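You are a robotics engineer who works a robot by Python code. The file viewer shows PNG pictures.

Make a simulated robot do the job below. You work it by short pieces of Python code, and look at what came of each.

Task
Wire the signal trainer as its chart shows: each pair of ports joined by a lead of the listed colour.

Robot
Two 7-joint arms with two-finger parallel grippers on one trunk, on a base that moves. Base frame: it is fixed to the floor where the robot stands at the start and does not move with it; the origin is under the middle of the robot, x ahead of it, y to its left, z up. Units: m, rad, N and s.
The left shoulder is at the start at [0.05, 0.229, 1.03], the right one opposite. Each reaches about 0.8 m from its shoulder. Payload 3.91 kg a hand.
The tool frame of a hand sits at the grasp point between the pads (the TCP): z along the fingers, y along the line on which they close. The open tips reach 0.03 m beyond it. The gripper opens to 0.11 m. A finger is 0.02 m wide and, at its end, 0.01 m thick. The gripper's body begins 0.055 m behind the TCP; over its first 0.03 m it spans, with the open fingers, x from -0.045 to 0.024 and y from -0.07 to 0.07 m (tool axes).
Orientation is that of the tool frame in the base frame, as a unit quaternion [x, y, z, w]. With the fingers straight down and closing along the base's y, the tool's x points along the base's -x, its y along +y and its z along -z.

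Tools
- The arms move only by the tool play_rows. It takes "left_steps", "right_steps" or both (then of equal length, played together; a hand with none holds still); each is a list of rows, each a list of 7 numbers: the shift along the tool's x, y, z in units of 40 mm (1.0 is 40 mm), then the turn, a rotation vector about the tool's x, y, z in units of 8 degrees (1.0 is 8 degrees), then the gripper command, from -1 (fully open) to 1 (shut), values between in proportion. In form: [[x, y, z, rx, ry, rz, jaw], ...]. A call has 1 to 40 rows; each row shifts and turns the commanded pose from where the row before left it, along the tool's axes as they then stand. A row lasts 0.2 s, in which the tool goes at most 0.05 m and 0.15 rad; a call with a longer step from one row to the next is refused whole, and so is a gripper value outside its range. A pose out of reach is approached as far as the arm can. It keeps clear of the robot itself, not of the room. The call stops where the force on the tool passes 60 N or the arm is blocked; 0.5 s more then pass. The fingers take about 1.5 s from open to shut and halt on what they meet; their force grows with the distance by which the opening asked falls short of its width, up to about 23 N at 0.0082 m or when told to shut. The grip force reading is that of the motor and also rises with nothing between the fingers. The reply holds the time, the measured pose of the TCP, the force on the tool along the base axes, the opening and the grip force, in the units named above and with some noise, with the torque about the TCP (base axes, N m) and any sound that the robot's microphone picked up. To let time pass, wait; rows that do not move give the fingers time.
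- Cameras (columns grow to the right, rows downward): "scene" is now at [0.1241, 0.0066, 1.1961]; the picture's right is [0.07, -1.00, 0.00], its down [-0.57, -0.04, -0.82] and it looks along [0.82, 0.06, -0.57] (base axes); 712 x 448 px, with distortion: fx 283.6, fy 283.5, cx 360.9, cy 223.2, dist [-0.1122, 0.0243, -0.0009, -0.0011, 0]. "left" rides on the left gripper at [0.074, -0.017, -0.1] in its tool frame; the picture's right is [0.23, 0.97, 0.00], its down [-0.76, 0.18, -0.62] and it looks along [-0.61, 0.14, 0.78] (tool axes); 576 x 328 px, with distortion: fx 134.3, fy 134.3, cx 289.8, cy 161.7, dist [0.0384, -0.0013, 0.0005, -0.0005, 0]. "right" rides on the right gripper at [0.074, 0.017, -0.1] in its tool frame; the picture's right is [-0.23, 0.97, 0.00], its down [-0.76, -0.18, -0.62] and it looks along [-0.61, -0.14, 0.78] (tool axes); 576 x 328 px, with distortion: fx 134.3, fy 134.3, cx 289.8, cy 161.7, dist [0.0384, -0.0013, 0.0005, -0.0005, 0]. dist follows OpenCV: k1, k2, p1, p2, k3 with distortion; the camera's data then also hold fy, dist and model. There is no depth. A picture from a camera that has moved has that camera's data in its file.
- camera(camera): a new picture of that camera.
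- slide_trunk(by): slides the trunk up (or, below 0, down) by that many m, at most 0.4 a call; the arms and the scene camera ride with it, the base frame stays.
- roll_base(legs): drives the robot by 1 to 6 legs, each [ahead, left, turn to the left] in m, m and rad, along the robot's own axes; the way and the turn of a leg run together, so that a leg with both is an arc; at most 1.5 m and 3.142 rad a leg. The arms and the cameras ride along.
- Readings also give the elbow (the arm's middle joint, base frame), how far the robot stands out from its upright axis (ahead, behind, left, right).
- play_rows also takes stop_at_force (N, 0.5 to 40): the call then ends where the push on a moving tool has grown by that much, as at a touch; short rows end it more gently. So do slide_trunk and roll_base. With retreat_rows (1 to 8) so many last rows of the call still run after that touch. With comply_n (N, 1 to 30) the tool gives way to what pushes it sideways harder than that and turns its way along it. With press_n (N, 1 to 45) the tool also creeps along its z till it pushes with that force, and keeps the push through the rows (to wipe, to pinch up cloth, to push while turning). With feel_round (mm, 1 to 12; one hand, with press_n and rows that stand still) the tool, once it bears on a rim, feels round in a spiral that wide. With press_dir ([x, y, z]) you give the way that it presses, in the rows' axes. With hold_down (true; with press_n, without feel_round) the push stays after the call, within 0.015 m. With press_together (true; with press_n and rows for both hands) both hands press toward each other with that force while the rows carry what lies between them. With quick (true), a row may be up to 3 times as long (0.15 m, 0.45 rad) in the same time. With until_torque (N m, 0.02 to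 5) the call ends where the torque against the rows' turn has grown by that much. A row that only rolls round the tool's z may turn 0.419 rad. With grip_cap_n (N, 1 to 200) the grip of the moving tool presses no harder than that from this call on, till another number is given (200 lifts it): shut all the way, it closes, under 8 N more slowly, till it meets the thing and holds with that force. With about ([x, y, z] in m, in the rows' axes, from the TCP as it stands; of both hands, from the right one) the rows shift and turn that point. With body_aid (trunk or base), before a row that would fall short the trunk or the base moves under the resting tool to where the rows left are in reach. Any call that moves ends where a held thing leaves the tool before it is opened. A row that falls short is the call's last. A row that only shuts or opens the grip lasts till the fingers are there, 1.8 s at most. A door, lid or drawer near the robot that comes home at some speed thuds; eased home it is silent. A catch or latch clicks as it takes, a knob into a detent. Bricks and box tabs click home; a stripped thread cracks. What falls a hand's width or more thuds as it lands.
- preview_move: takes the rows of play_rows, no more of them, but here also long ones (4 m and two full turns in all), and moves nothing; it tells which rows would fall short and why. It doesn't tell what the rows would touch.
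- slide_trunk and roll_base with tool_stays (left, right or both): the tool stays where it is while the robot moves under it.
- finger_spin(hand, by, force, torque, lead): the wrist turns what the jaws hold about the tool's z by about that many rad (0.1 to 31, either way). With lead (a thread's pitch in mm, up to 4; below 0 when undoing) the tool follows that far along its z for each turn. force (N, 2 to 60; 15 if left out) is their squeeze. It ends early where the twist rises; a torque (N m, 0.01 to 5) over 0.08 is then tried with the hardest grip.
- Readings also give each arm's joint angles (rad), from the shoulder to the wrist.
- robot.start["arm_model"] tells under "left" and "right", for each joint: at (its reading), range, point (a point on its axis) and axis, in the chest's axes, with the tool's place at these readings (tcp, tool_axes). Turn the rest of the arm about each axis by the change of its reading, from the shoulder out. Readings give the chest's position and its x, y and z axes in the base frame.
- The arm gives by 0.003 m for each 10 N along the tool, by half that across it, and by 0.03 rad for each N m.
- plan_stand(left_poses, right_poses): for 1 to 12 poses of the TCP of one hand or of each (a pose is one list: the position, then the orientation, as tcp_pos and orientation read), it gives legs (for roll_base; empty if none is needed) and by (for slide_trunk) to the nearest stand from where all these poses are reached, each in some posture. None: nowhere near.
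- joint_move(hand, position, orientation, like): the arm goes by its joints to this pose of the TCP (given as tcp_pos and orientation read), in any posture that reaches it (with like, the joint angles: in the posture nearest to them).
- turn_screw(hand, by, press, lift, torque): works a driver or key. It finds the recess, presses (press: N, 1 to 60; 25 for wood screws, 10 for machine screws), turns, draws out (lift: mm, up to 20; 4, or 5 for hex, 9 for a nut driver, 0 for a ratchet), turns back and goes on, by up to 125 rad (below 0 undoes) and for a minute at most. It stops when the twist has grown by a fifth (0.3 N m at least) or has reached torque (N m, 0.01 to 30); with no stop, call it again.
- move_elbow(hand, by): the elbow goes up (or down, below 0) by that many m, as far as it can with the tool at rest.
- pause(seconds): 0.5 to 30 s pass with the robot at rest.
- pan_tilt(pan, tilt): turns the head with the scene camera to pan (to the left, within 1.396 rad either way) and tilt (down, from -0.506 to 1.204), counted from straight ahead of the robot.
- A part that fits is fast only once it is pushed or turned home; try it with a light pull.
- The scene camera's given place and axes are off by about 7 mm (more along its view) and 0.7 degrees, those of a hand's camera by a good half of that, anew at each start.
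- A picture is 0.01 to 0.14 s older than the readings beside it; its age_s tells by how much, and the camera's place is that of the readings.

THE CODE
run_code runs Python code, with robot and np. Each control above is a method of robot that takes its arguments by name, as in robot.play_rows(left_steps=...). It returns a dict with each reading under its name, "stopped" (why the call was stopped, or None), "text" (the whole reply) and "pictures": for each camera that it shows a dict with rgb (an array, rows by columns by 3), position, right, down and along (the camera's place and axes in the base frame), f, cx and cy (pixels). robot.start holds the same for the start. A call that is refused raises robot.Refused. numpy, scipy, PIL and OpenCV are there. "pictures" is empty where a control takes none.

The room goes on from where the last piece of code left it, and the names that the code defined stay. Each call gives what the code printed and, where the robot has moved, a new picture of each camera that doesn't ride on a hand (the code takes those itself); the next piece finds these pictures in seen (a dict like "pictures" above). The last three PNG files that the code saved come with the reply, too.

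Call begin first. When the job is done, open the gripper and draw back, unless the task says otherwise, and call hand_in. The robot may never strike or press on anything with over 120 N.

Request:
begin()

```text
The code runs in /workdir/runs/start0.
clock: 0.0
left_tcp_pos: [0.4358, 0.2033, 0.9428]
left_orientation: [0.0, 1.0, -0.001, 0.0]
left_wrist_force: [-0.2, -1.2, 0.3]
left_moment: [-0.01, 0.03, 0.01]
left_width: 0.1102
left_grip_force: 0.1
left_joint angles: [1.426, 0.759, -1.042, 1.848, 1.583, -2.011, 1.063]
left_elbow: [0.2871, 0.4283, 1.0059]
right_tcp_pos: [0.3955, -0.1335, 0.933]
right_orientation: [0.0, 1.0, 0.0, 0.0]
right_wrist_force: [-1.0, 0.4, -0.4]
right_moment: [-0.05, -0.04, 0.03]
right_width: 0.1099
right_grip_force: 0.1
right_joint angles: [1.525, 0.654, -1.206, 1.972, -1.47, 1.894, -1.813]
right_elbow: [0.307, -0.4015, 1.0242]
trunk travel left (down, up): [-0.25, 0.253]
robot x, y, heading: [0.0014, 0.0001, -0.004]
stands out: [0.481, 0.295, 0.502, 0.47]
chest position: [-0.0005, -0.001, 1.03]
chest axes: [[1.0, 0.0, 0.0], [0.0, 1.0, 0.0], [0.0, 0.0, 1.0]]
head pan, tilt: [0.068, 0.604]
at 0 s; pictures: scene
```

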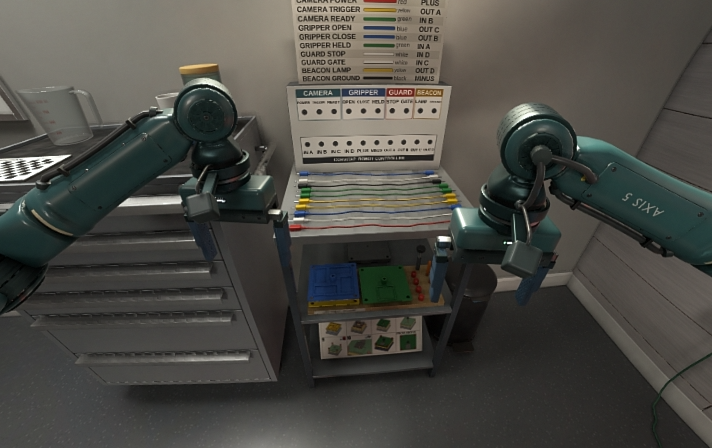

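```python
from PIL import Image
import cv2
def save(p,name,scale=2,crop=None):
    im=Image.fromarray(p['rgb'])
    if crop: im=im.crop(crop)
    im=im.resize((int(im.width*scale),int(im.height*scale)),Image.LANCZOS)
    im.save(name)
print(robot.start.keys())
print(robot.start['pictures']['scene'].keys())
print(robot.start['arm_model'])
r=robot.pan_tilt(pan=0.03,tilt=0.25)
p=robot.camera(camera='scene')['pictures']['scene']
print({k:v for k,v in p.items() if k!='rgb'})
save(p,'a.png',4,(250,20,500,340))
for c in ['left','right']:
    p=robot.camera(camera=c)['pictures'][c]
    save(p,c+'.png',2)
```

```text
dict_keys(['stopped', 'text', 'clock', 'left_tcp_pos', 'left_orientation', 'left_wrist_force', 'left_moment', 'left_width', 'left_grip_force', 'left_joint angles', 'left_elbow', 'right_tcp_pos', 'right_orientation', 'right_wrist_force', 'right_moment', 'right_width', 'right_grip_force', 'right_joint angles', 'right_elbow', 'trunk travel left (down, up)', 'robot x, y, heading', 'stands out', 'chest position', 'chest axes', 'head pan, tilt', 'pictures', 'arm_model'])
dict_keys(['position', 'right', 'down', 'along', 'f', 'cx', 'cy', 'fy', 'dist', 'model', 'age_s', 'rgb'])
{'left': {'at': [1.42524, 0.75974, -1.04266, 1.84778, 1.58354, -2.0101, 1.06256], 'range': [[-1.15192, 2.96706], [-0.40143, 2.56563], [-2.56563, 2.56563], [0.03491, 2.51327], [-2.86234, 2.86234], [-2.00713, 2.00713], [-3.00197, 3.00197]], 'point': [[0.05, 0.1646, 0.0], [0.05, 0.229, 0.0], [0.1167, 0.2931, -0.0098], [0.2856, 0.43, -0.0244], [0.3453, 0.3639, 0.0167], [0.4351, 0.2026, 0.1035], [0.4351, 0.2026, 0.0485]], 'axis': [[0.0, -1.0, 0.0], [0.1451, 0.0, 0.9894], [-0.7173, -0.6888, 0.1052], [0.2181, -0.3653, -0.905], [-0.4404, 0.7907, -0.4253], [-0.8736, -0.4867, -0.0001], [0.0, 0.0, 1.0]], 'slides':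 [False, False, False, False, False, False, False], 'tcp': [0.4352, 0.2026, -0.0865], 'tool_axes': [[-1.0, 0.0, 0.0], [0.0, 1.0, 0.0], [0.0, 0.0, -1.0]]}, 'right': {'at': [1.52472, 0.65467, -1.20637, 1.9724, -1.46922, 1.89438, -1.81375], 'range': [[-1.15192, 2.96706], [-0.40143, 2.56563], [-2.56563, 2.56563], [0.03491, 2.51327], [-2.86234, 2.86234], [-2.00713, 2.00713], [-3.00197, 3.00197]], 'point': [[0.05, -0.1646, 0.0], [0.05, -0.229, 0.0], [0.1237, -0.2856, -0.0034], [0.3073, -0.403, -0.0047], [0.3484, -0.32, 0.0277], [0.395, -0.1323, 0.0926], [0.395, -0.1323, 0.0376]], 'axis': [[0.0, -1.0, 0.0], [-0.046, 0.0, -0.9989], [0.7924, -0.609, -0.0365], [-0.1738, -0.2827, 0.9433], [0.2284, 0.9202, 0.3179], [-0.9706, 0.2407, 0.0008], [-0.0008, 0.0, -1.0]], 'slides': [False, False, False, False, False, False, False], 'tcp': [0.3949, -0.1323, -0.0974], 'tool_axes': [[-1.0, 0.0001, 0.0008], [0.0001, 1.0, 0.0], [-0.0008, 0.0, -1.0]]}}
{'position': array([0.1306, 0.0029, 1.2311]), 'right': array([ 0.0286, -0.9996,  0.    ]), 'down': array([-0.2486, -0.0071, -0.9686]), 'along': array([ 0.9682,  0.0277, -0.2487]), 'f': 283.6, 'cx': 360.9, 'cy': 223.2, 'fy': 283.5, 'dist': array([-0.1122,  0.0243, -0.0009, -0.0011,  0.    ]), 'model': 'radial', 'age_s': 0.037}
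at 1 s; pictures: scene, a.png, left.png, right.png
```

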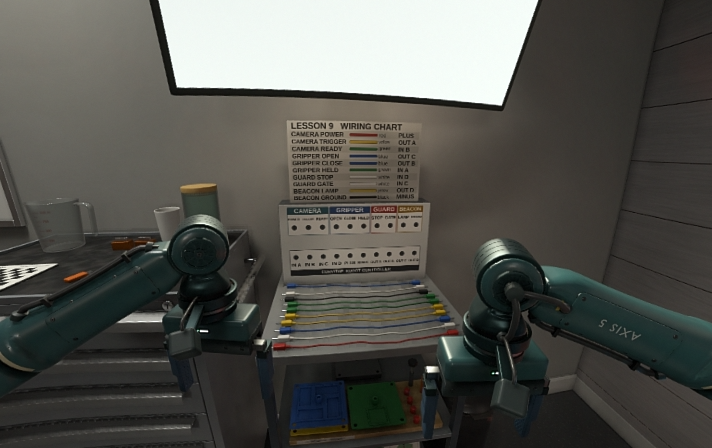

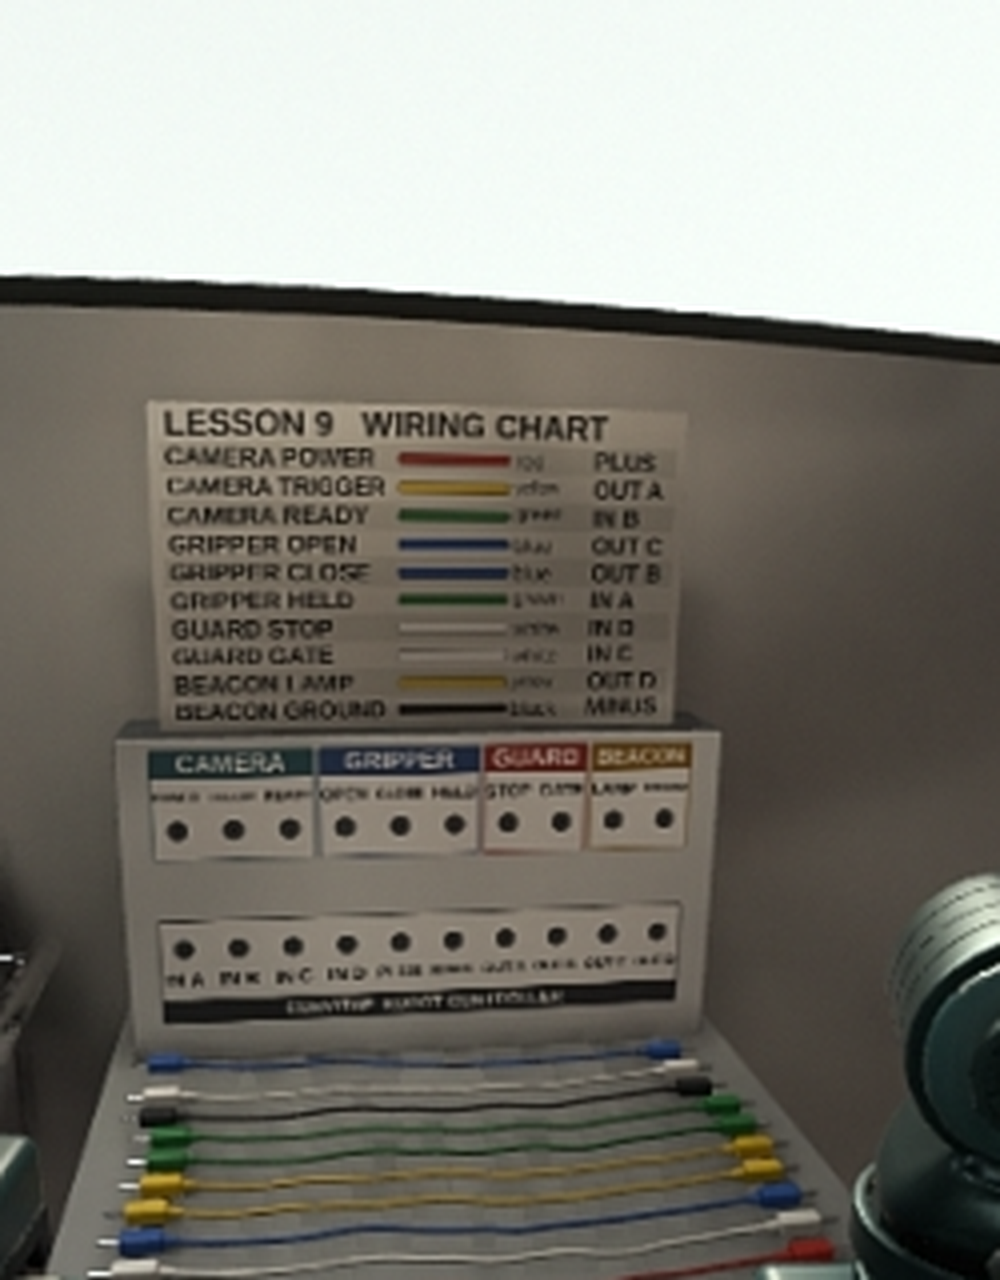

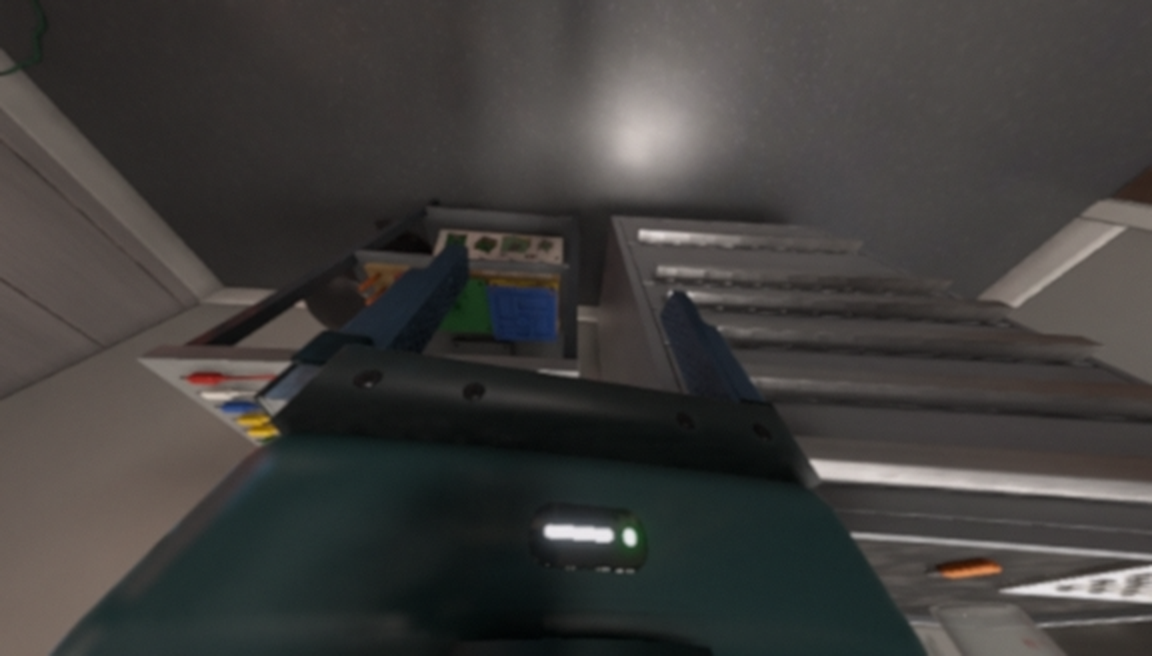

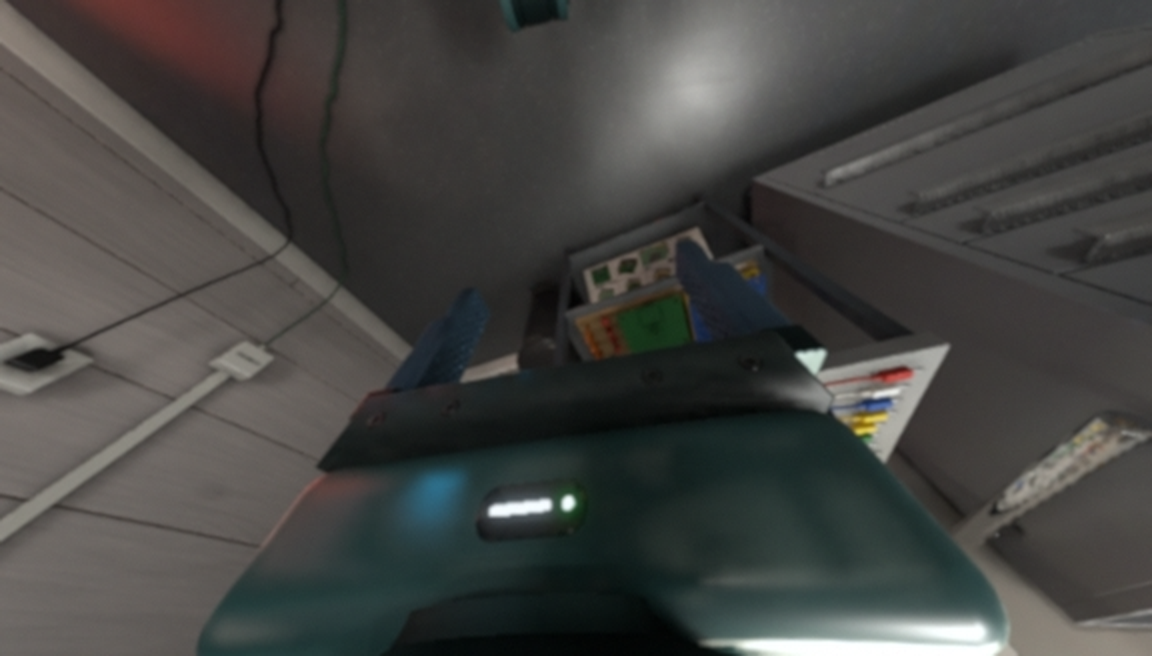

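```python
from scipy.spatial.transform import Rotation as Rot
from scipy.optimize import least_squares
import pickle, time
np.set_printoptions(precision=4,suppress=True,linewidth=160)
def Kof(p): return np.array([[p['f'],0,p['cx']],[0,p.get('fy',p['f']),p['cy']],[0,0,1.]])
def Rof(p): return np.array([p['right'],p['down'],p['along']],float)
def proj(p,X):
    X=np.atleast_2d(np.array(X,float))
    c=(X-p['position'])@Rof(p).T
    x=c[:,0]/c[:,2]; y=c[:,1]/c[:,2]
    k1,k2,p1,p2,k3=p['dist']
    r2=x*x+y*y; d=1+k1*r2+k2*r2*r2+k3*r2**3
    xd=x*d+2*p1*x*y+p2*(r2+2*x*x); yd=y*d+p1*(r2+2*y*y)+2*p2*x*y
    return np.stack([p['f']*xd+p['cx'],p['fy']*yd+p['cy']],1)
def ray(p,uv):
    uv=np.atleast_2d(np.array(uv,float))
    n=cv2.undistortPointsIter(uv.reshape(-1,1,2),Kof(p),np.array(p['dist'],float),None,None,(cv2.TERM_CRITERIA_COUNT|cv2.TERM_CRITERIA_EPS,100,1e-10)).reshape(-1,2)
    d=np.c_[n,np.ones(len(n))]@Rof(p)
    return d/np.linalg.norm(d,axis=1,keepdims=True)
def hit(p,uv,n,d0):
    d=ray(p,uv); n=np.array(n,float)
    t=(d0-n@p['position'])/(d@n)
    return p['position']+d*t[:,None]
def tri(obs):
    A=np.zeros((3,3));b=np.zeros(3)
    for p,uv in obs:
        d=ray(p,uv)[0];M=np.eye(3)-np.outer(d,d);A+=M;b+=M@p['position']
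    X=np.linalg.solve(A,b)
    return X,[np.round(proj(p,X)[0]-uv,1) for p,uv in obs]
def cam(c):
    r=robot.camera(camera=c); p=r['pictures'][c]; p['rd']={k:v for k,v in r.items() if k not in('pictures','text')}
    return p
def grid(p,name,crop,scale=4,step=10,marks=None):
    from PIL import ImageDraw
    im=Image.fromarray(p['rgb']).crop(crop); im=im.resize((int(im.width*scale),int(im.height*scale)),Image.BICUBIC)
    d=ImageDraw.Draw(im)
    if step:
      for u in range((crop[0]//step+1)*step,crop[2],step):
        x=(u+.5-crop[0])*scale; d.line([x,0,x,8],fill=(255,255,0)); 
        if u%(2*step)==0:d.text((x-8,9),str(u),fill=(255,255,0))
      for v in range((crop[1]//step+1)*step,crop[3],step):
        y=(v+.5-crop[1])*scale; d.line([0,y,8,y],fill=(255,255,0)); 
        if v%(2*step)==0:d.text((10,y-5),str(v),fill=(255,255,0))
    if marks is not None:
        for u,v in marks:
            x=(u+.5-crop[0])*scale;y=(v+.5-crop[1])*scale
            d.line([x-4,y,x+4,y],fill=(255,0,255));d.line([x,y-4,x,y+4],fill=(255,0,255))
    im.save(name)
robot.pan_tilt(pan=0.03,tilt=0.45)
S0=cam('scene')
r=robot.slide_trunk(by=0.22)
robot.pan_tilt(pan=0.03,tilt=0.65)
S1=cam('scene')
print(r['text'])
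grid(S0,'a.png',(250,120,480,320),5)
grid(S1,'b.png',(250,120,480,320),5)
```

```text
clock: 5.8
left_tcp_pos: [0.4344, 0.2024, 1.163]
left_orientation: [0.0, 1.0, -0.001, 0.0]
left_wrist_force: [-0.2, -0.3, 0.3]
left_moment: [0.0, 0.04, 0.03]
left_width: 0.1102
left_grip_force: 0.1
left_joint angles: [1.431, 0.759, -1.045, 1.845, 1.588, -2.011, 1.063]
left_elbow: [0.287, 0.4309, 1.2256]
right_tcp_pos: [0.3961, -0.1311, 1.1513]
right_orientation: [0.0, 1.0, 0.0, -0.001]
right_wrist_force: [0.2, -0.1, 0.2]
right_moment: [-0.01, 0.0, 0.0]
right_width: 0.1099
right_grip_force: 0.1
right_joint angles: [1.532, 0.654, -1.21, 1.97, -1.463, 1.894, -1.813]
right_elbow: [0.3071, -0.4034, 1.2449]
trunk travel left (down, up): [-0.47, 0.033]
robot x, y, heading: [0.0014, 0.0001, -0.004]
stands out: [0.482, 0.295, 0.502, 0.47]
chest position: [-0.0004, -0.0001, 1.2473]
chest axes: [[1.0, 0.0, -0.0001], [0.0, 1.0, 0.0], [0.0001, 0.0, 1.0]]
head pan, tilt: [0.028, 0.452]
at 7 s; pictures: scene, a.png, b.png
```

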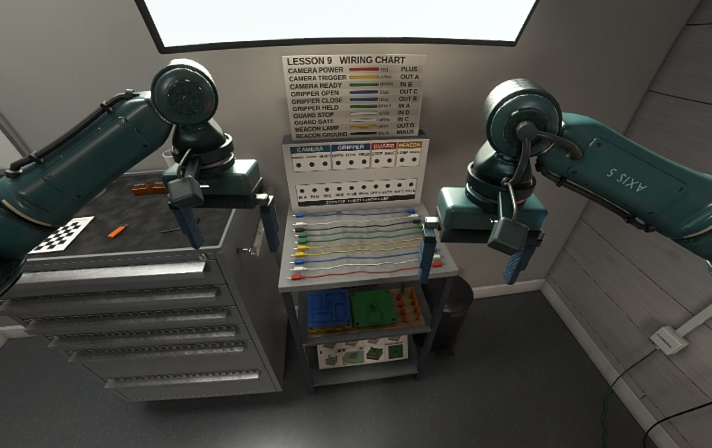

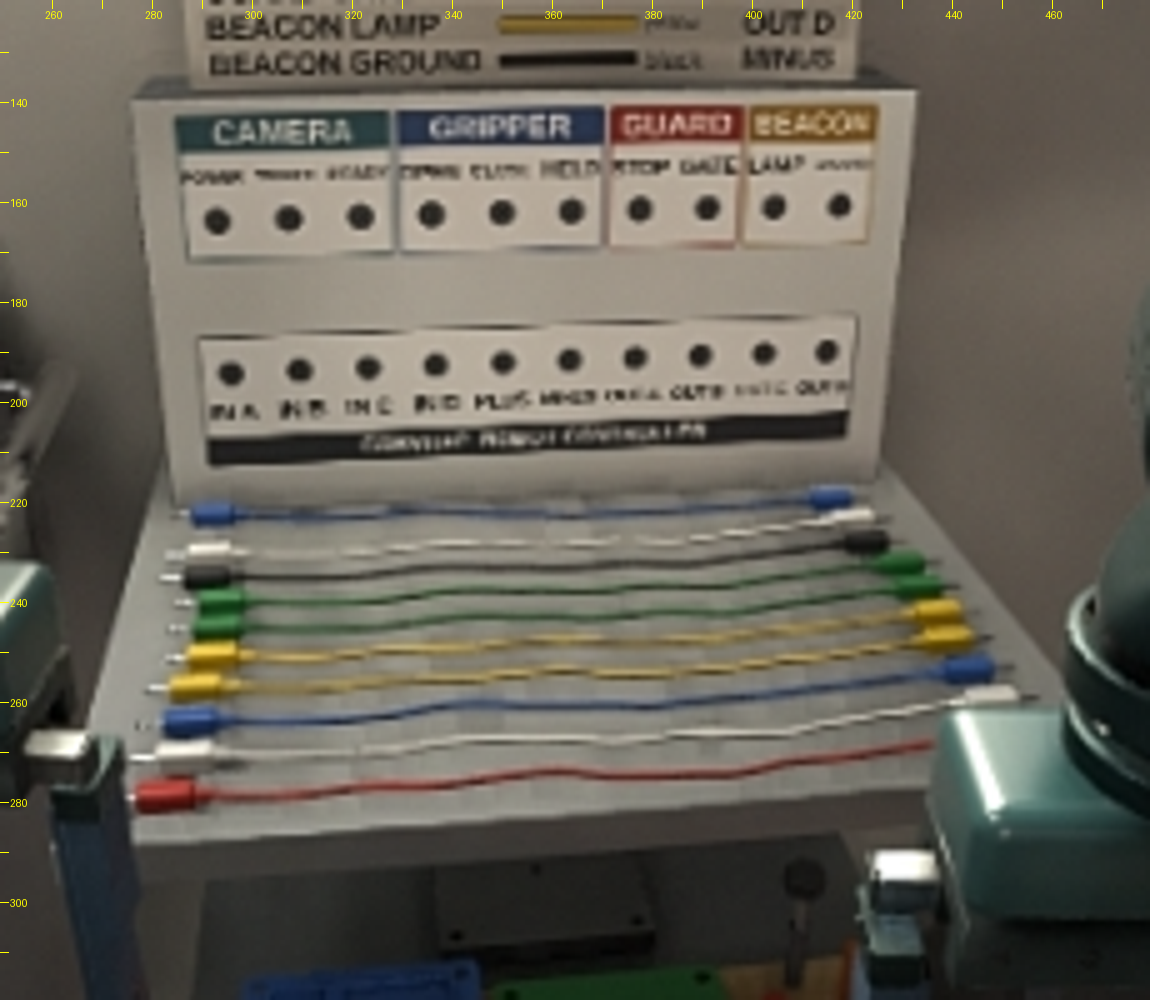

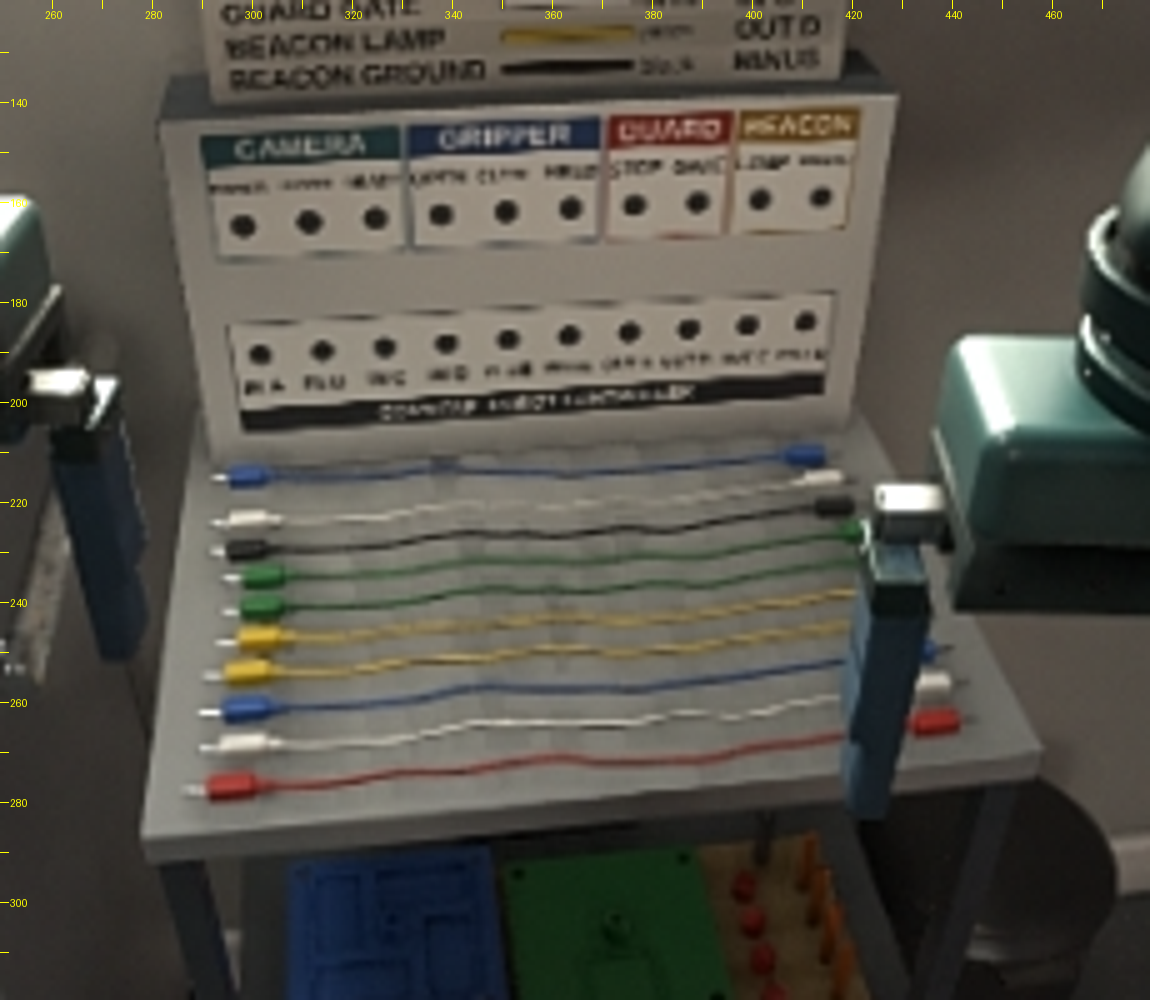

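```python
def blob(p,uv,rad=4,it=3):
    g=p['rgb'].astype(float).mean(2)
    u,v=uv
    for _ in range(it):
        u0,v0=int(round(u)),int(round(v)); R=int(np.ceil(rad))+1
        sub=g[v0-R:v0+R+1,u0-R:u0+R+1]
        yy,xx=np.mgrid[v0-R:v0+R+1,u0-R:u0+R+1]
        m=((xx-u)**2+(yy-v)**2)<=rad**2
        bg=np.percentile(sub[m],85); lo=sub[m].min()
        w=np.clip(bg-sub-0.25*(bg-lo),0,None)*m
        u=(w*xx).sum()/w.sum(); v=(w*yy).sum()/w.sum()
    return np.array([u,v])
def px(x,y,crop=(250,120),s=5): return np.array([x/s+crop[0]-.5,y/s+crop[1]-.5])
t0=[blob(S0,px(*q)) for q in [(217,221),(288,218),(360,216),(431,214),(502,212),(571,211),(639,209),(707,208),(774,207),(839,205)]]
b0=[blob(S0,px(*q)) for q in [(231,373),(299,370),(368,367),(435,365),(503,362),(569,360),(635,357),(700,355),(763,353),(826,351)]]
t1=[blob(S1,px(*q)) for q in [(243,226),(309,222),(375,218),(441,214),(506,211),(570,208),(634,205),(697,202),(759,199),(820,197)]]
b1=[blob(S1,px(*q)) for q in [(259,354),(322,350),(384,347),(446,343),(508,339),(568,335),(629,332),(689,329),(747,325),(805,321)]]
for a,b in zip(t0+b0,t1+b1): print(tri([(S0,a),(S1,b)]))
print('plugs')
for a,b in [((212,514),(248,476)),((208,577),(246,549)),((165,796),(230,786)),((830,497),(805,456)),((866,542),(834,507))]:
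    print(tri([(S0,px(*a)),(S1,px(*b))]))
print('corners')
for a,b in [((131,100),(160,123)),((917,91),(898,95)),((175,507),(212,462)),((878,484),(848,440))]:
    print(tri([(S0,px(*a)),(S1,px(*b))]))
```

```text
(array([0.9871, 0.2383, 0.9965]), [array([0., 0.]), array([-0., -0.])])
(array([0.993 , 0.1944, 0.9968]), [array([0., 0.]), array([-0., -0.])])
(array([1.0009, 0.1506, 0.996 ]), [array([0., 0.]), array([-0., -0.])])
(array([1.0076, 0.1069, 0.996 ]), [array([0.1, 0. ]), array([-0., -0.])])
(array([1.0142, 0.0629, 0.9959]), [array([0., 0.]), array([-0., -0.])])
(array([1.0223, 0.019 , 0.995 ]), [array([0., 0.]), array([-0., -0.])])
(array([ 1.0279, -0.0247,  0.9954]), [array([0.1, 0. ]), array([-0.1, -0. ])])
(array([ 1.0362, -0.0687,  0.9946]), [array([0.1, 0. ]), array([-0., -0.])])
(array([ 1.0441, -0.1127,  0.9938]), [array([0.1, 0. ]), array([-0., -0.])])
(array([ 1.0493, -0.1562,  0.9944]), [array([0., 0.]), array([-0., -0.])])
(array([0.9893, 0.2395, 0.8952]), [array([0.1, 0. ]), array([-0.1,  0. ])])
(array([0.9937, 0.1952, 0.8963]), [array([0.1, 0. ]), array([-0.1,  0. ])])
(array([0.9994, 0.1511, 0.8962]), [array([0.1, 0. ]), array([-0.1, -0. ])])
(array([1.0064, 0.1074, 0.896 ]), [array([0.1, 0. ]), array([-0., -0.])])
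(array([1.016 , 0.0637, 0.8946]), [array([0.1, 0. ]), array([-0.1, -0. ])])
(array([1.0234, 0.0197, 0.8943]), [array([0.1, 0. ]), array([-0.1, -0. ])])
(array([ 1.0298, -0.0241,  0.8941]), [array([0.1, 0. ]), array([-0.1, -0. ])])
(array([ 1.0351, -0.0678,  0.8944]), [array([0., 0.]), array([-0., -0.])])
(array([ 1.0444, -0.1119,  0.8933]), [array([0.1, 0. ]), array([-0.1, -0. ])])
(array([ 1.0537, -0.156 ,  0.8922]), [array([0., 0.]), array([-0., -0.])])
plugs
(array([0.9666, 0.2559, 0.8048]), [array([ 0.2, -0. ]), array([-0.1,  0. ])])
(array([0.8852, 0.2398, 0.8009]), [array([-0.3,  0. ]), array([ 0.2, -0. ])])
(array([0.6693, 0.2066, 0.798 ]), [array([-0.1,  0. ]), array([ 0.1, -0. ])])
(array([ 1.0041, -0.1585,  0.8052]), [array([0.2, 0. ]), array([-0.1, -0. ])])
(array([ 0.9477, -0.174 ,  0.7995]), [array([0.1, 0. ]), array([-0.1, -0. ])])
corners
(array([0.9771, 0.2809, 1.0735]), [array([ 0.1, -0. ]), array([-0.1,  0. ])])
(array([ 1.054 , -0.2012,  1.0686]), [array([0.2, 0. ]), array([-0.1, -0. ])])
(array([0.9999, 0.2918, 0.7935]), [array([ 0.1, -0. ]), array([-0.1,  0. ])])
(array([ 1.0267, -0.1947,  0.8052]), [array([-0.,  0.]), array([0., 0.])])
at 7 s; pictures: none, as the robot has not moved
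```

```python
print(hit(S1,[px(141,836),px(1041,748)],[0,0,1],0.792))
print(hit(S0,[px(135,845),px(930,790)],[0,0,1],0.792))
grid(S1,'a.png',(0,150,330,448),3,10)
grid(S0,'b.png',(0,150,330,448),3,10)
robot.pan_tilt(pan=0.0,tilt=1.2)
p=cam('scene')
```

```text
[[ 0.6349  0.2516  0.792 ]
 [ 0.717  -0.2723  0.792 ]]
[[ 0.6394  0.2133  0.792 ]
 [ 0.6926 -0.1639  0.792 ]]
at 8 s; pictures: scene, a.png, b.png
```

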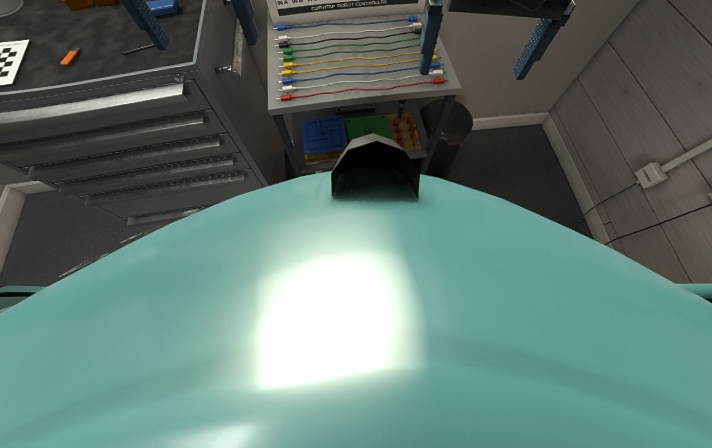

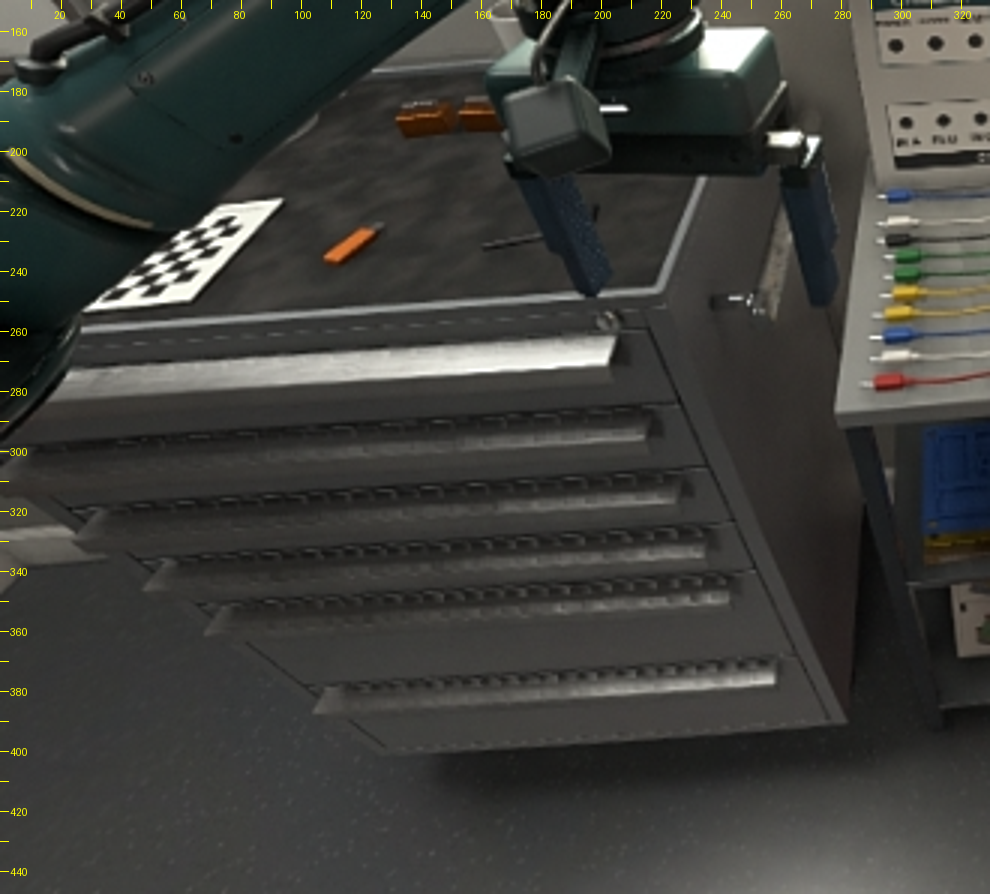

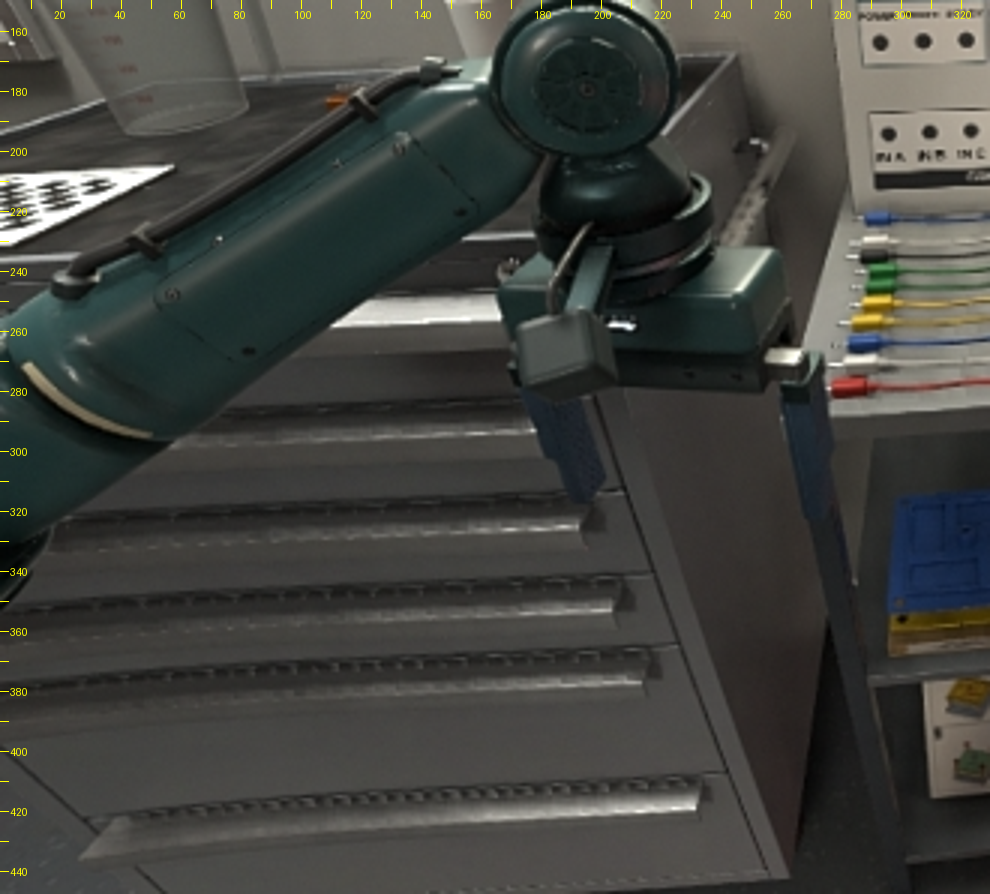

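```python
q=lambda x,y:px(x,y,(0,150),3)
print(hit(S1,[q(845,722),q(385,754)],[0,0,1],0.0))
print(tri([(S1,q(845,722)),(S0,q(790,879))]))
print(tri([(S1,q(283,200)),(S0,q(174,166))]))
print(tri([(S1,q(776,670)),(S0,q(700,792))]))
print(tri([(S1,q(745,302)),(S0,q(745,302))]))
for z in [0.95,1.0,1.03]: print(hit(S1,[q(663,290),q(85,327)],[0,0,1],z), hit(S0,[q(735,57),q(480,237)],[0,0,1],z))
```

```text
[[0.656  0.3967 0.    ]
 [0.5434 1.1266 0.    ]]
(array([0.6381, 0.383 , 0.0479]), [array([ 0.1, -0. ]), array([-0.1,  0.1])])
(array([0.7169, 0.8054, 0.9669]), [array([-0.3,  0.1]), array([ 0.3, -0.1])])
(array([0.5839, 0.4033, 0.343 ]), [array([-0.1,  0.1]), array([ 0.1, -0.1])])
(array([0.7402, 0.3394, 0.8329]), [array([ 8. , -0.2]), array([-9.3, -0.4])])
[[0.6246 0.3659 0.95  ]
 [0.553  0.8687 0.95  ]] [[1.1098 0.4538 0.95  ]
 [0.6276 0.4479 0.95  ]]
[[0.57   0.3264 1.    ]
 [0.5061 0.7744 1.    ]] [[0.9217 0.3674 1.    ]
 [0.532  0.3627 1.    ]]
[[0.5372 0.3027 1.03  ]
 [0.478  0.7179 1.03  ]] [[0.8089 0.3156 1.03  ]
 [0.4746 0.3115 1.03  ]]
at 8 s; pictures: none, as the robot has not moved
```

```python
robot.pan_tilt(pan=0.0,tilt=0.7)
r=robot.roll_base(legs=[[0,0,0.157],[0.27,-0.125,0]])
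print(r['text'])
S2=cam('scene')
grid(S2,'a.png',(220,80,500,340),4)
```

```text
clock: 12.1
left_tcp_pos: [0.6853, 0.1824, 1.1622]
left_orientation: [-0.077, 0.997, 0.001, -0.002]
left_wrist_force: [0.6, 0.5, -0.6]
left_moment: [0.0, 0.02, 0.03]
left_width: 0.1102
left_grip_force: 0.1
left_joint angles: [1.433, 0.757, -1.045, 1.843, 1.588, -2.012, 1.063]
left_elbow: [0.5015, 0.3847, 1.2251]
right_tcp_pos: [0.6983, -0.1544, 1.1524]
right_orientation: [-0.076, 0.997, 0.001, -0.002]
right_wrist_force: [0.8, 0.1, -0.3]
right_moment: [-0.02, 0.02, 0.04]
right_width: 0.1099
right_grip_force: 0.1
right_joint angles: [1.532, 0.653, -1.208, 1.969, -1.463, 1.895, -1.813]
right_elbow: [0.6502, -0.4314, 1.2472]
trunk travel left (down, up): [-0.468, 0.035]
robot x, y, heading: [0.2854, -0.0805, 0.159]
stands out: [0.484, 0.295, 0.501, 0.47]
chest position: [0.2875, -0.0836, 1.248]
chest axes: [[0.9883, 0.1522, -0.0018], [-0.1522, 0.9883, 0.0008], [0.0019, -0.0005, 1.0]]
head pan, tilt: [0.0, 0.7]
at 12 s; pictures: scene, a.png
```

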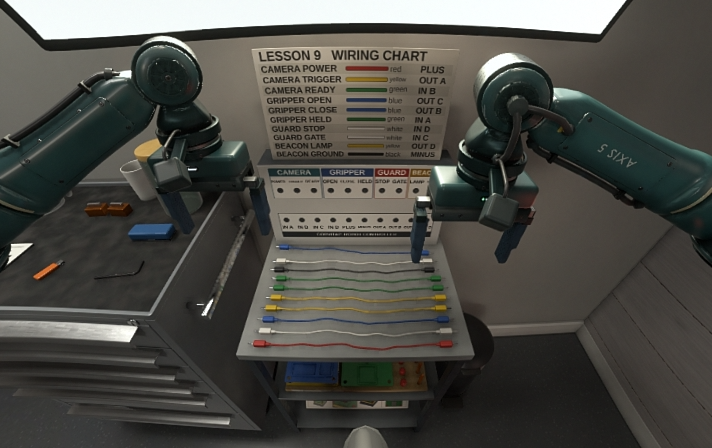

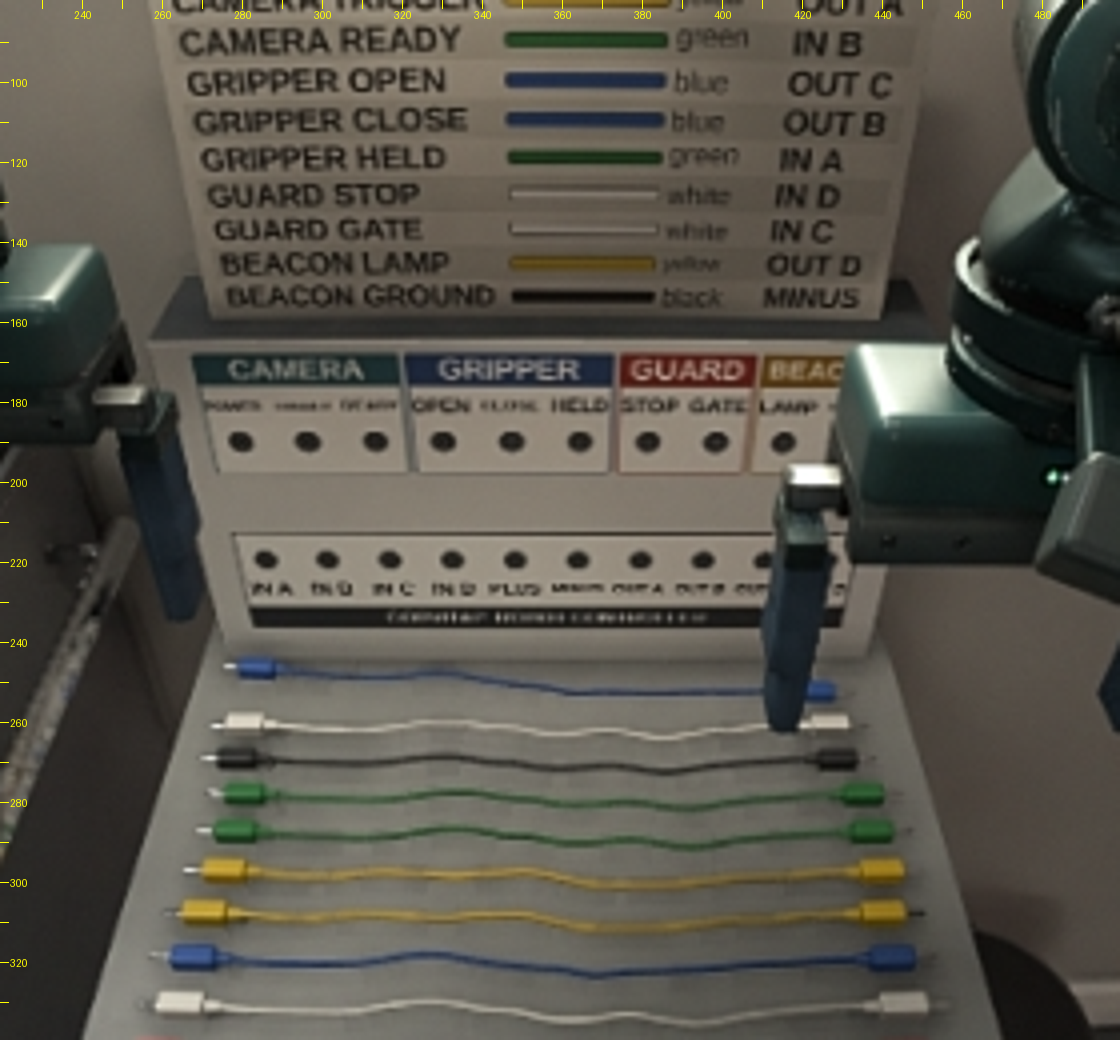

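```python
ST={'r':r}
def upd(r): ST['r']=r; return r
def read():
    return upd(robot.pause(seconds=0.5))
def pose(h,r=None):
    r=r or ST['r']
    return np.array(r[h+'_tcp_pos'],float),Rot.from_quat(r[h+'_orientation']).as_matrix()
q=lambda x,y:px(x,y,(220,80),4)
t2=[blob(S2,q(*a),5) for a in [(241,442),(308,442),(375,442),(443,442),(511,442),(580,442),(648,442),(716,442),(783,442)]]
b2=[blob(S2,q(*a),4.5) for a in [(266,559),(327,559),(389,559),(452,559),(515,559),(577,559),(640,559),(703,559)]]
def frame(par):
    x,y,z,yaw=par[:4]
    return np.array([x,y,z]),Rot.from_euler('z',yaw).as_matrix()
def ports(par):
    o,R=frame(par); pitch,gap=par[4:6]
    ys=(4.5-np.arange(10))*pitch
    T=np.array([o+R@[0,y,gap] for y in ys]);B=np.array([o+R@[0,y,0] for y in ys])
    return T,B
def res(par):
    T,B=ports(par);e=[]
    for p,t,b in[(S0,t0,b0),(S1,t1,b1),(S2,t2,b2)]:
        e+=list((proj(p,T[:len(t)])-t).ravel())+list((proj(p,B[:len(b)])-b).ravel())
    return np.array(e)
s=least_squares(res,[1.018,0.041,0.895,0.157,0.044,0.1]);print(s.x,np.std(s.fun));PP=s.x
print(r['text'][:0], r['left_joint angles'])
AM=robot.start['arm_model']
def fk(h,qj):
    m=AM[h];R=np.eye(3);t=np.zeros(3);pts=[]
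    for a0,pt,ax,qq in zip(m['at'],m['point'],m['axis'],qj):
        pt=np.array(pt);ax=np.array(ax);ax=ax/np.linalg.norm(ax)
        pts.append(R@pt+t)
        Ri=Rot.from_rotvec(ax*(qq-a0)).as_matrix()
        t=R@(pt-Ri@pt)+t;R=R@Ri
    return R@np.array(m['tcp'])+t,R@np.array(m['tool_axes']).T,np.array(pts)
def chest(r=None):
    r=r or ST['r'];return np.array(r['chest position']),np.array(r['chest axes']).T
for h in['left','right']:
    p,R,pts=fk(h,r[h+'_joint angles']);c,C=chest();print(c+C@p,r[h+'_tcp_pos'],c+C@pts[3],r[h+'_elbow'])
```

```text
[1.0116 0.0415 0.8979 0.1476 0.0441 0.0996] 0.18438551871006523
 [1.433, 0.757, -1.045, 1.843, 1.588, -2.012, 1.063]
[0.6872 0.1825 1.1632] [0.6853, 0.1824, 1.1622] [0.5051 0.3843 1.2251] [0.5015, 0.3847, 1.2251]
[ 0.6978 -0.1538  1.1519] [0.6983, -0.1544, 1.1524] [ 0.6528 -0.4346  1.2443] [0.6502, -0.4314, 1.2472]
at 12 s; pictures: none, as the robot has not moved
```

```python
O=np.array([1.0116,0.0415,0.0]);YAW=0.152
def RT(): return Rot.from_euler('z',YAW).as_matrix()
def W(p): return O+np.array(p,float)@RT().T
def Tt(p): return (np.array(p,float)-O)@RT()
def ori(psi,th,mode='B',roll=0):
    psi,th=np.radians(psi),np.radians(th)
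    z=np.array([np.sin(th)*np.cos(psi),np.sin(th)*np.sin(psi),-np.cos(th)])
    x=np.array([np.cos(th)*np.cos(psi),np.cos(th)*np.sin(psi),np.sin(th)])
    if mode=='A': x=-x
    R=np.c_[x,np.cross(z,x),z]
    if roll: R=Rot.from_rotvec(np.radians(roll)*np.array([np.cos(psi),np.sin(psi),0])).as_matrix()@R
    return RT()@R
JAW={'left':-1.,'right':-1.}
def jw(w): return float(np.clip(1-2*w/0.11,-1,1))
def mkrows(p0,R0,wps,jaw,v=0.04,w=0.12,n=None):
    rows=[];p=np.array(p0);R=R0
    for p1,R1 in wps:
        rv=Rot.from_matrix(R.T@R1).as_rotvec();d=np.array(p1)-p
        k=n or max(1,int(np.ceil(max(np.linalg.norm(d)/v,np.linalg.norm(rv)/w))))
        dR=Rot.from_rotvec(rv/k).as_matrix()
        for i in range(k):
            rows.append([*map(float,R.T@d/k/0.04),*map(float,np.degrees(rv/k)/8),jaw]);R=R@dR
        p=np.array(p1);R=R1
    return rows
def play(h,rows,**kw):
    r=None
    for i in range(0,len(rows),40):
        r=upd(robot.play_rows(**{h+'_steps':rows[i:i+40]},**kw))
        if r['stopped']: print('STOP',h,r['stopped']);break
    return r
def move(h,wps,v=0.04,w=0.12,**kw):
    p,R=pose(h)
    r=play(h,mkrows(p,R,wps,JAW[h],v,w),**kw)
    return r
def show(h,r=None):
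    r=r or ST['r'];p,R=pose(h,r);Rt=RT().T@R;z=Rt[:,2]
    print(h,'T',Tt(p),'psi %.1f th %.1f yz %.3f'%(np.degrees(np.arctan2(z[1],z[0])),np.degrees(np.arccos(-z[2])),Rt[2,1]),'F',RT().T@r[h+'_wrist_force'],'w',r[h+'_width'],'q',np.round(r[h+'_joint angles'],2),'elb',Tt(r[h+'_elbow']).round(3))
def prev(h,wps):
    p,R=pose(h);return robot.preview_move(**{h+'_steps':mkrows(p,R,wps,JAW[h],n=1)})['text']
read();show('left');show('right')
p,R=pose('right')
wps=[(W([-0.33,-0.15,1.15]),R@Rot.from_rotvec([0,0,1.57]).as_matrix()),(W([-0.33,-0.15,1.15]),ori(0,0)),(W([-0.33,-0.15,1.0]),ori(0,30))]
print(prev('right',wps))
```

```text
left T [-0.3029  0.1896  1.1638] psi 175.7 th 0.1 yz 0.000 F [-0.1371  0.4257 -1.1   ] w 0.1102 q [ 1.43  0.76 -1.04  1.84  1.59 -2.01  1.06] elb [-0.452  0.418  1.225]
right T [-0.3416 -0.1449  1.1517] psi -94.3 th 0.1 yz -0.002 F [-0.3882  0.7676 -0.5   ] w 0.1099 q [ 1.53  0.65 -1.21  1.97 -1.46  1.9  -1.81] elb [-0.428 -0.416  1.246]
every row is in reach
at 13 s; pictures: scene
```

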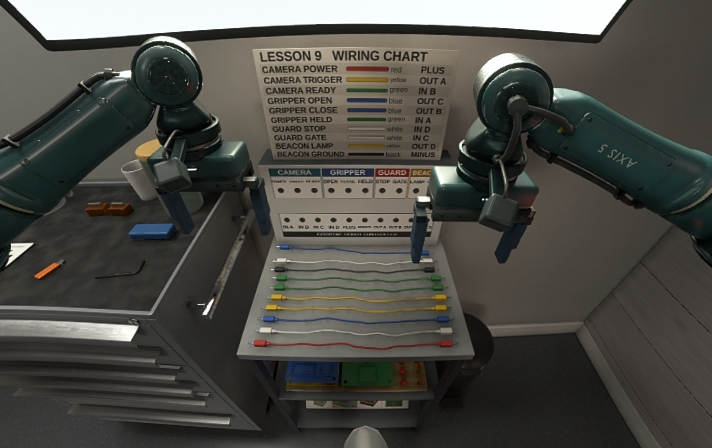

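```python
r=move('right',wps[:2]+[(W([-0.27,-0.17,0.93]),ori(0,15))]);show('right')
H1=cam('right');save(H1,'a.png',2.5)
```

```text
right T [-0.2733 -0.1684  0.9292] psi 0.1 th 14.8 yz -0.001 F [ 0.6305  0.8139 -0.3   ] w 0.1099 q [ 1.43  0.71 -1.83  1.87 -2.05  1.18  1.3 ] elb [-0.441 -0.427  1.209]
at 20 s; pictures: scene, a.png
```

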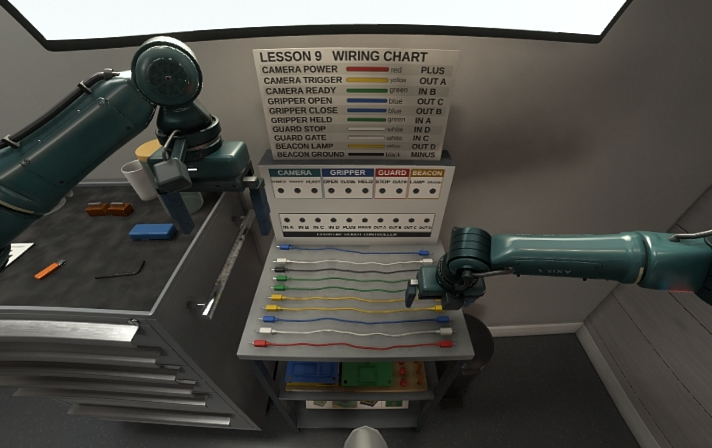

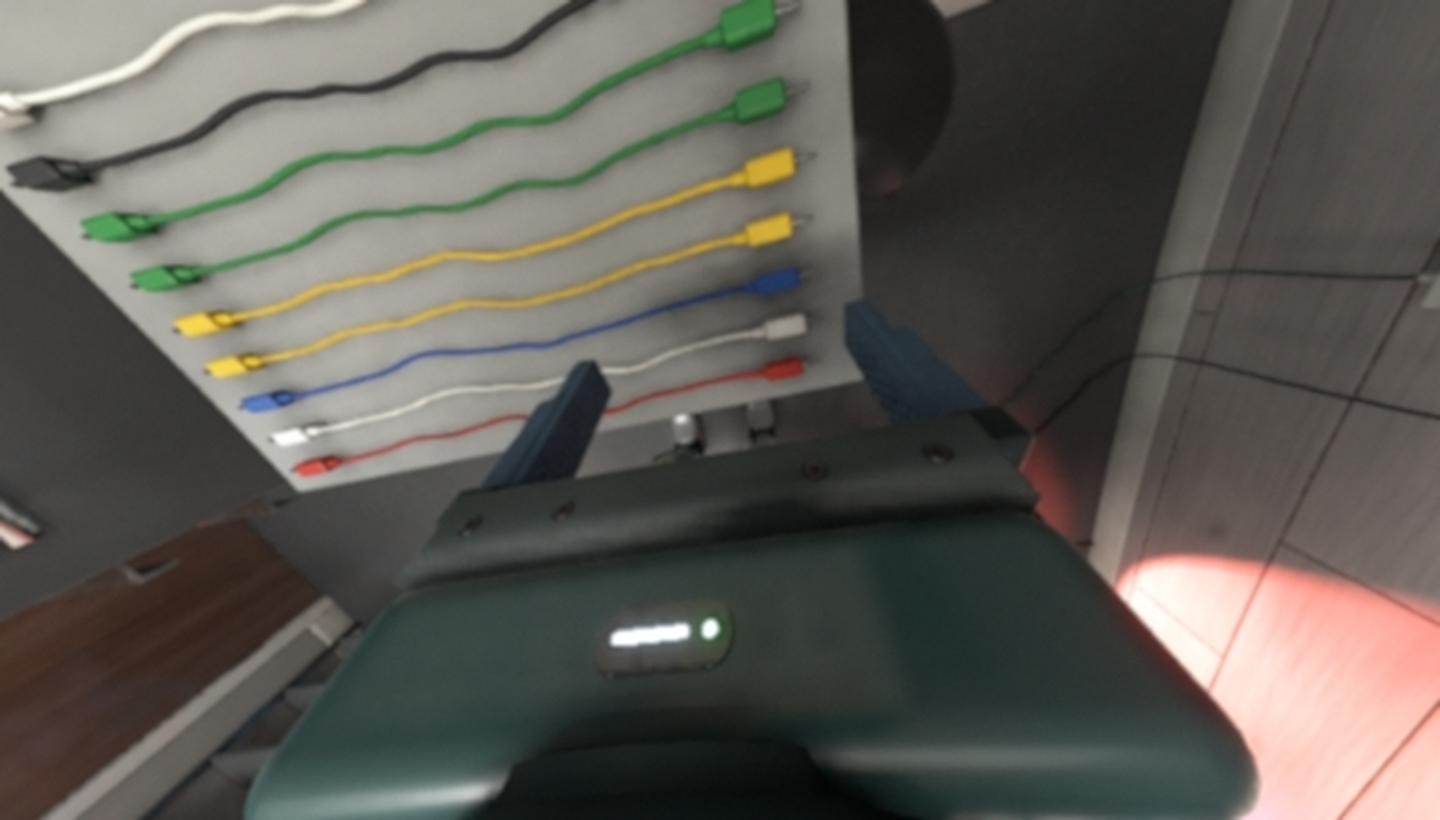

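```python
from PIL import ImageDraw
def rect(p,o,eu,ev,nu,nv,res):
    uu,vv=np.meshgrid(np.arange(nu),np.arange(nv))
    P=np.array(o)+uu[...,None]*res*np.array(eu)+vv[...,None]*res*np.array(ev)
    Pw=W(P.reshape(-1,3));uv=proj(p,Pw)
    c=(Pw-p['position'])@Rof(p).T
    bad=(c[:,2]<=0)|(np.hypot(c[:,0],c[:,1])>c[:,2]*(1.9 if p['f']>200 else 2.8));uv[bad]=-10
    uv=uv.reshape(nv,nu,2).astype(np.float32)
    return cv2.remap(p['rgb'],uv[...,0],uv[...,1],cv2.INTER_CUBIC)
def top(p,z,xr=(-0.4,0.02),yr=(-0.29,0.29),res=0.0005,tick=0.02,marks=()):
    a=rect(p,[xr[1],yr[1],z],[0,-1,0],[-1,0,0],int((yr[1]-yr[0])/res),int((xr[1]-xr[0])/res),res)
    im=Image.fromarray(a)
    if not tick: return im
    d=ImageDraw.Draw(im)
    for k in range(int(np.ceil(yr[0]/tick)),int(yr[1]/tick)+1):
        u=(yr[1]-k*tick)/res;d.line([u,0,u,8],fill=(255,0,255));d.text((u-10,9),'%d'%round(k*tick*1000),fill=(255,0,255))
    for k in range(int(np.ceil(xr[0]/tick)),int(np.floor(xr[1]/tick))+1):
        v=(xr[1]-k*tick)/res;d.line([0,v,8,v],fill=(255,0,255));d.text((10,v-5),'%d'%round(k*tick*1000),fill=(255,0,255))
    for m in marks:
        u=(yr[1]-m[1])/res;v=(xr[1]-m[0])/res;d.line([u-5,v,u+5,v],fill=(255,0,255));d.line([u,v-5,u,v+5],fill=(255,0,255))
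    return im
r=move('right',[(W([-0.27,-0.19,0.87]),ori(0,30))]);show('right')
H2=cam('right');save(H2,'a.png',4,(180,0,480,200))
r=move('right',[(W([-0.13,-0.15,0.88]),ori(0,50))]);show('right')
H3=cam('right');save(H3,'b.png',3,(60,0,500,230))
S3=cam('scene')
top(S2,0.80).save('c.png')
```

```text
right T [-0.2684 -0.1908  0.8706] psi -0.1 th 29.9 yz 0.001 F [ 0.5699  0.4185 -0.6   ] w 0.1099 q [ 1.27  0.76 -1.92  1.88 -2.57  1.04  1.54] elb [-0.462 -0.441  1.17 ]
right T [-0.1295 -0.151   0.8802] psi 0.3 th 50.1 yz -0.007 F [-0.4408 -0.236   0.5   ] w 0.1099 q [ 1.3   0.46 -1.98  1.43 -2.85  0.86  1.76] elb [-0.412 -0.363  1.162]
at 23 s; pictures: scene, a.png, b.png, c.png
```

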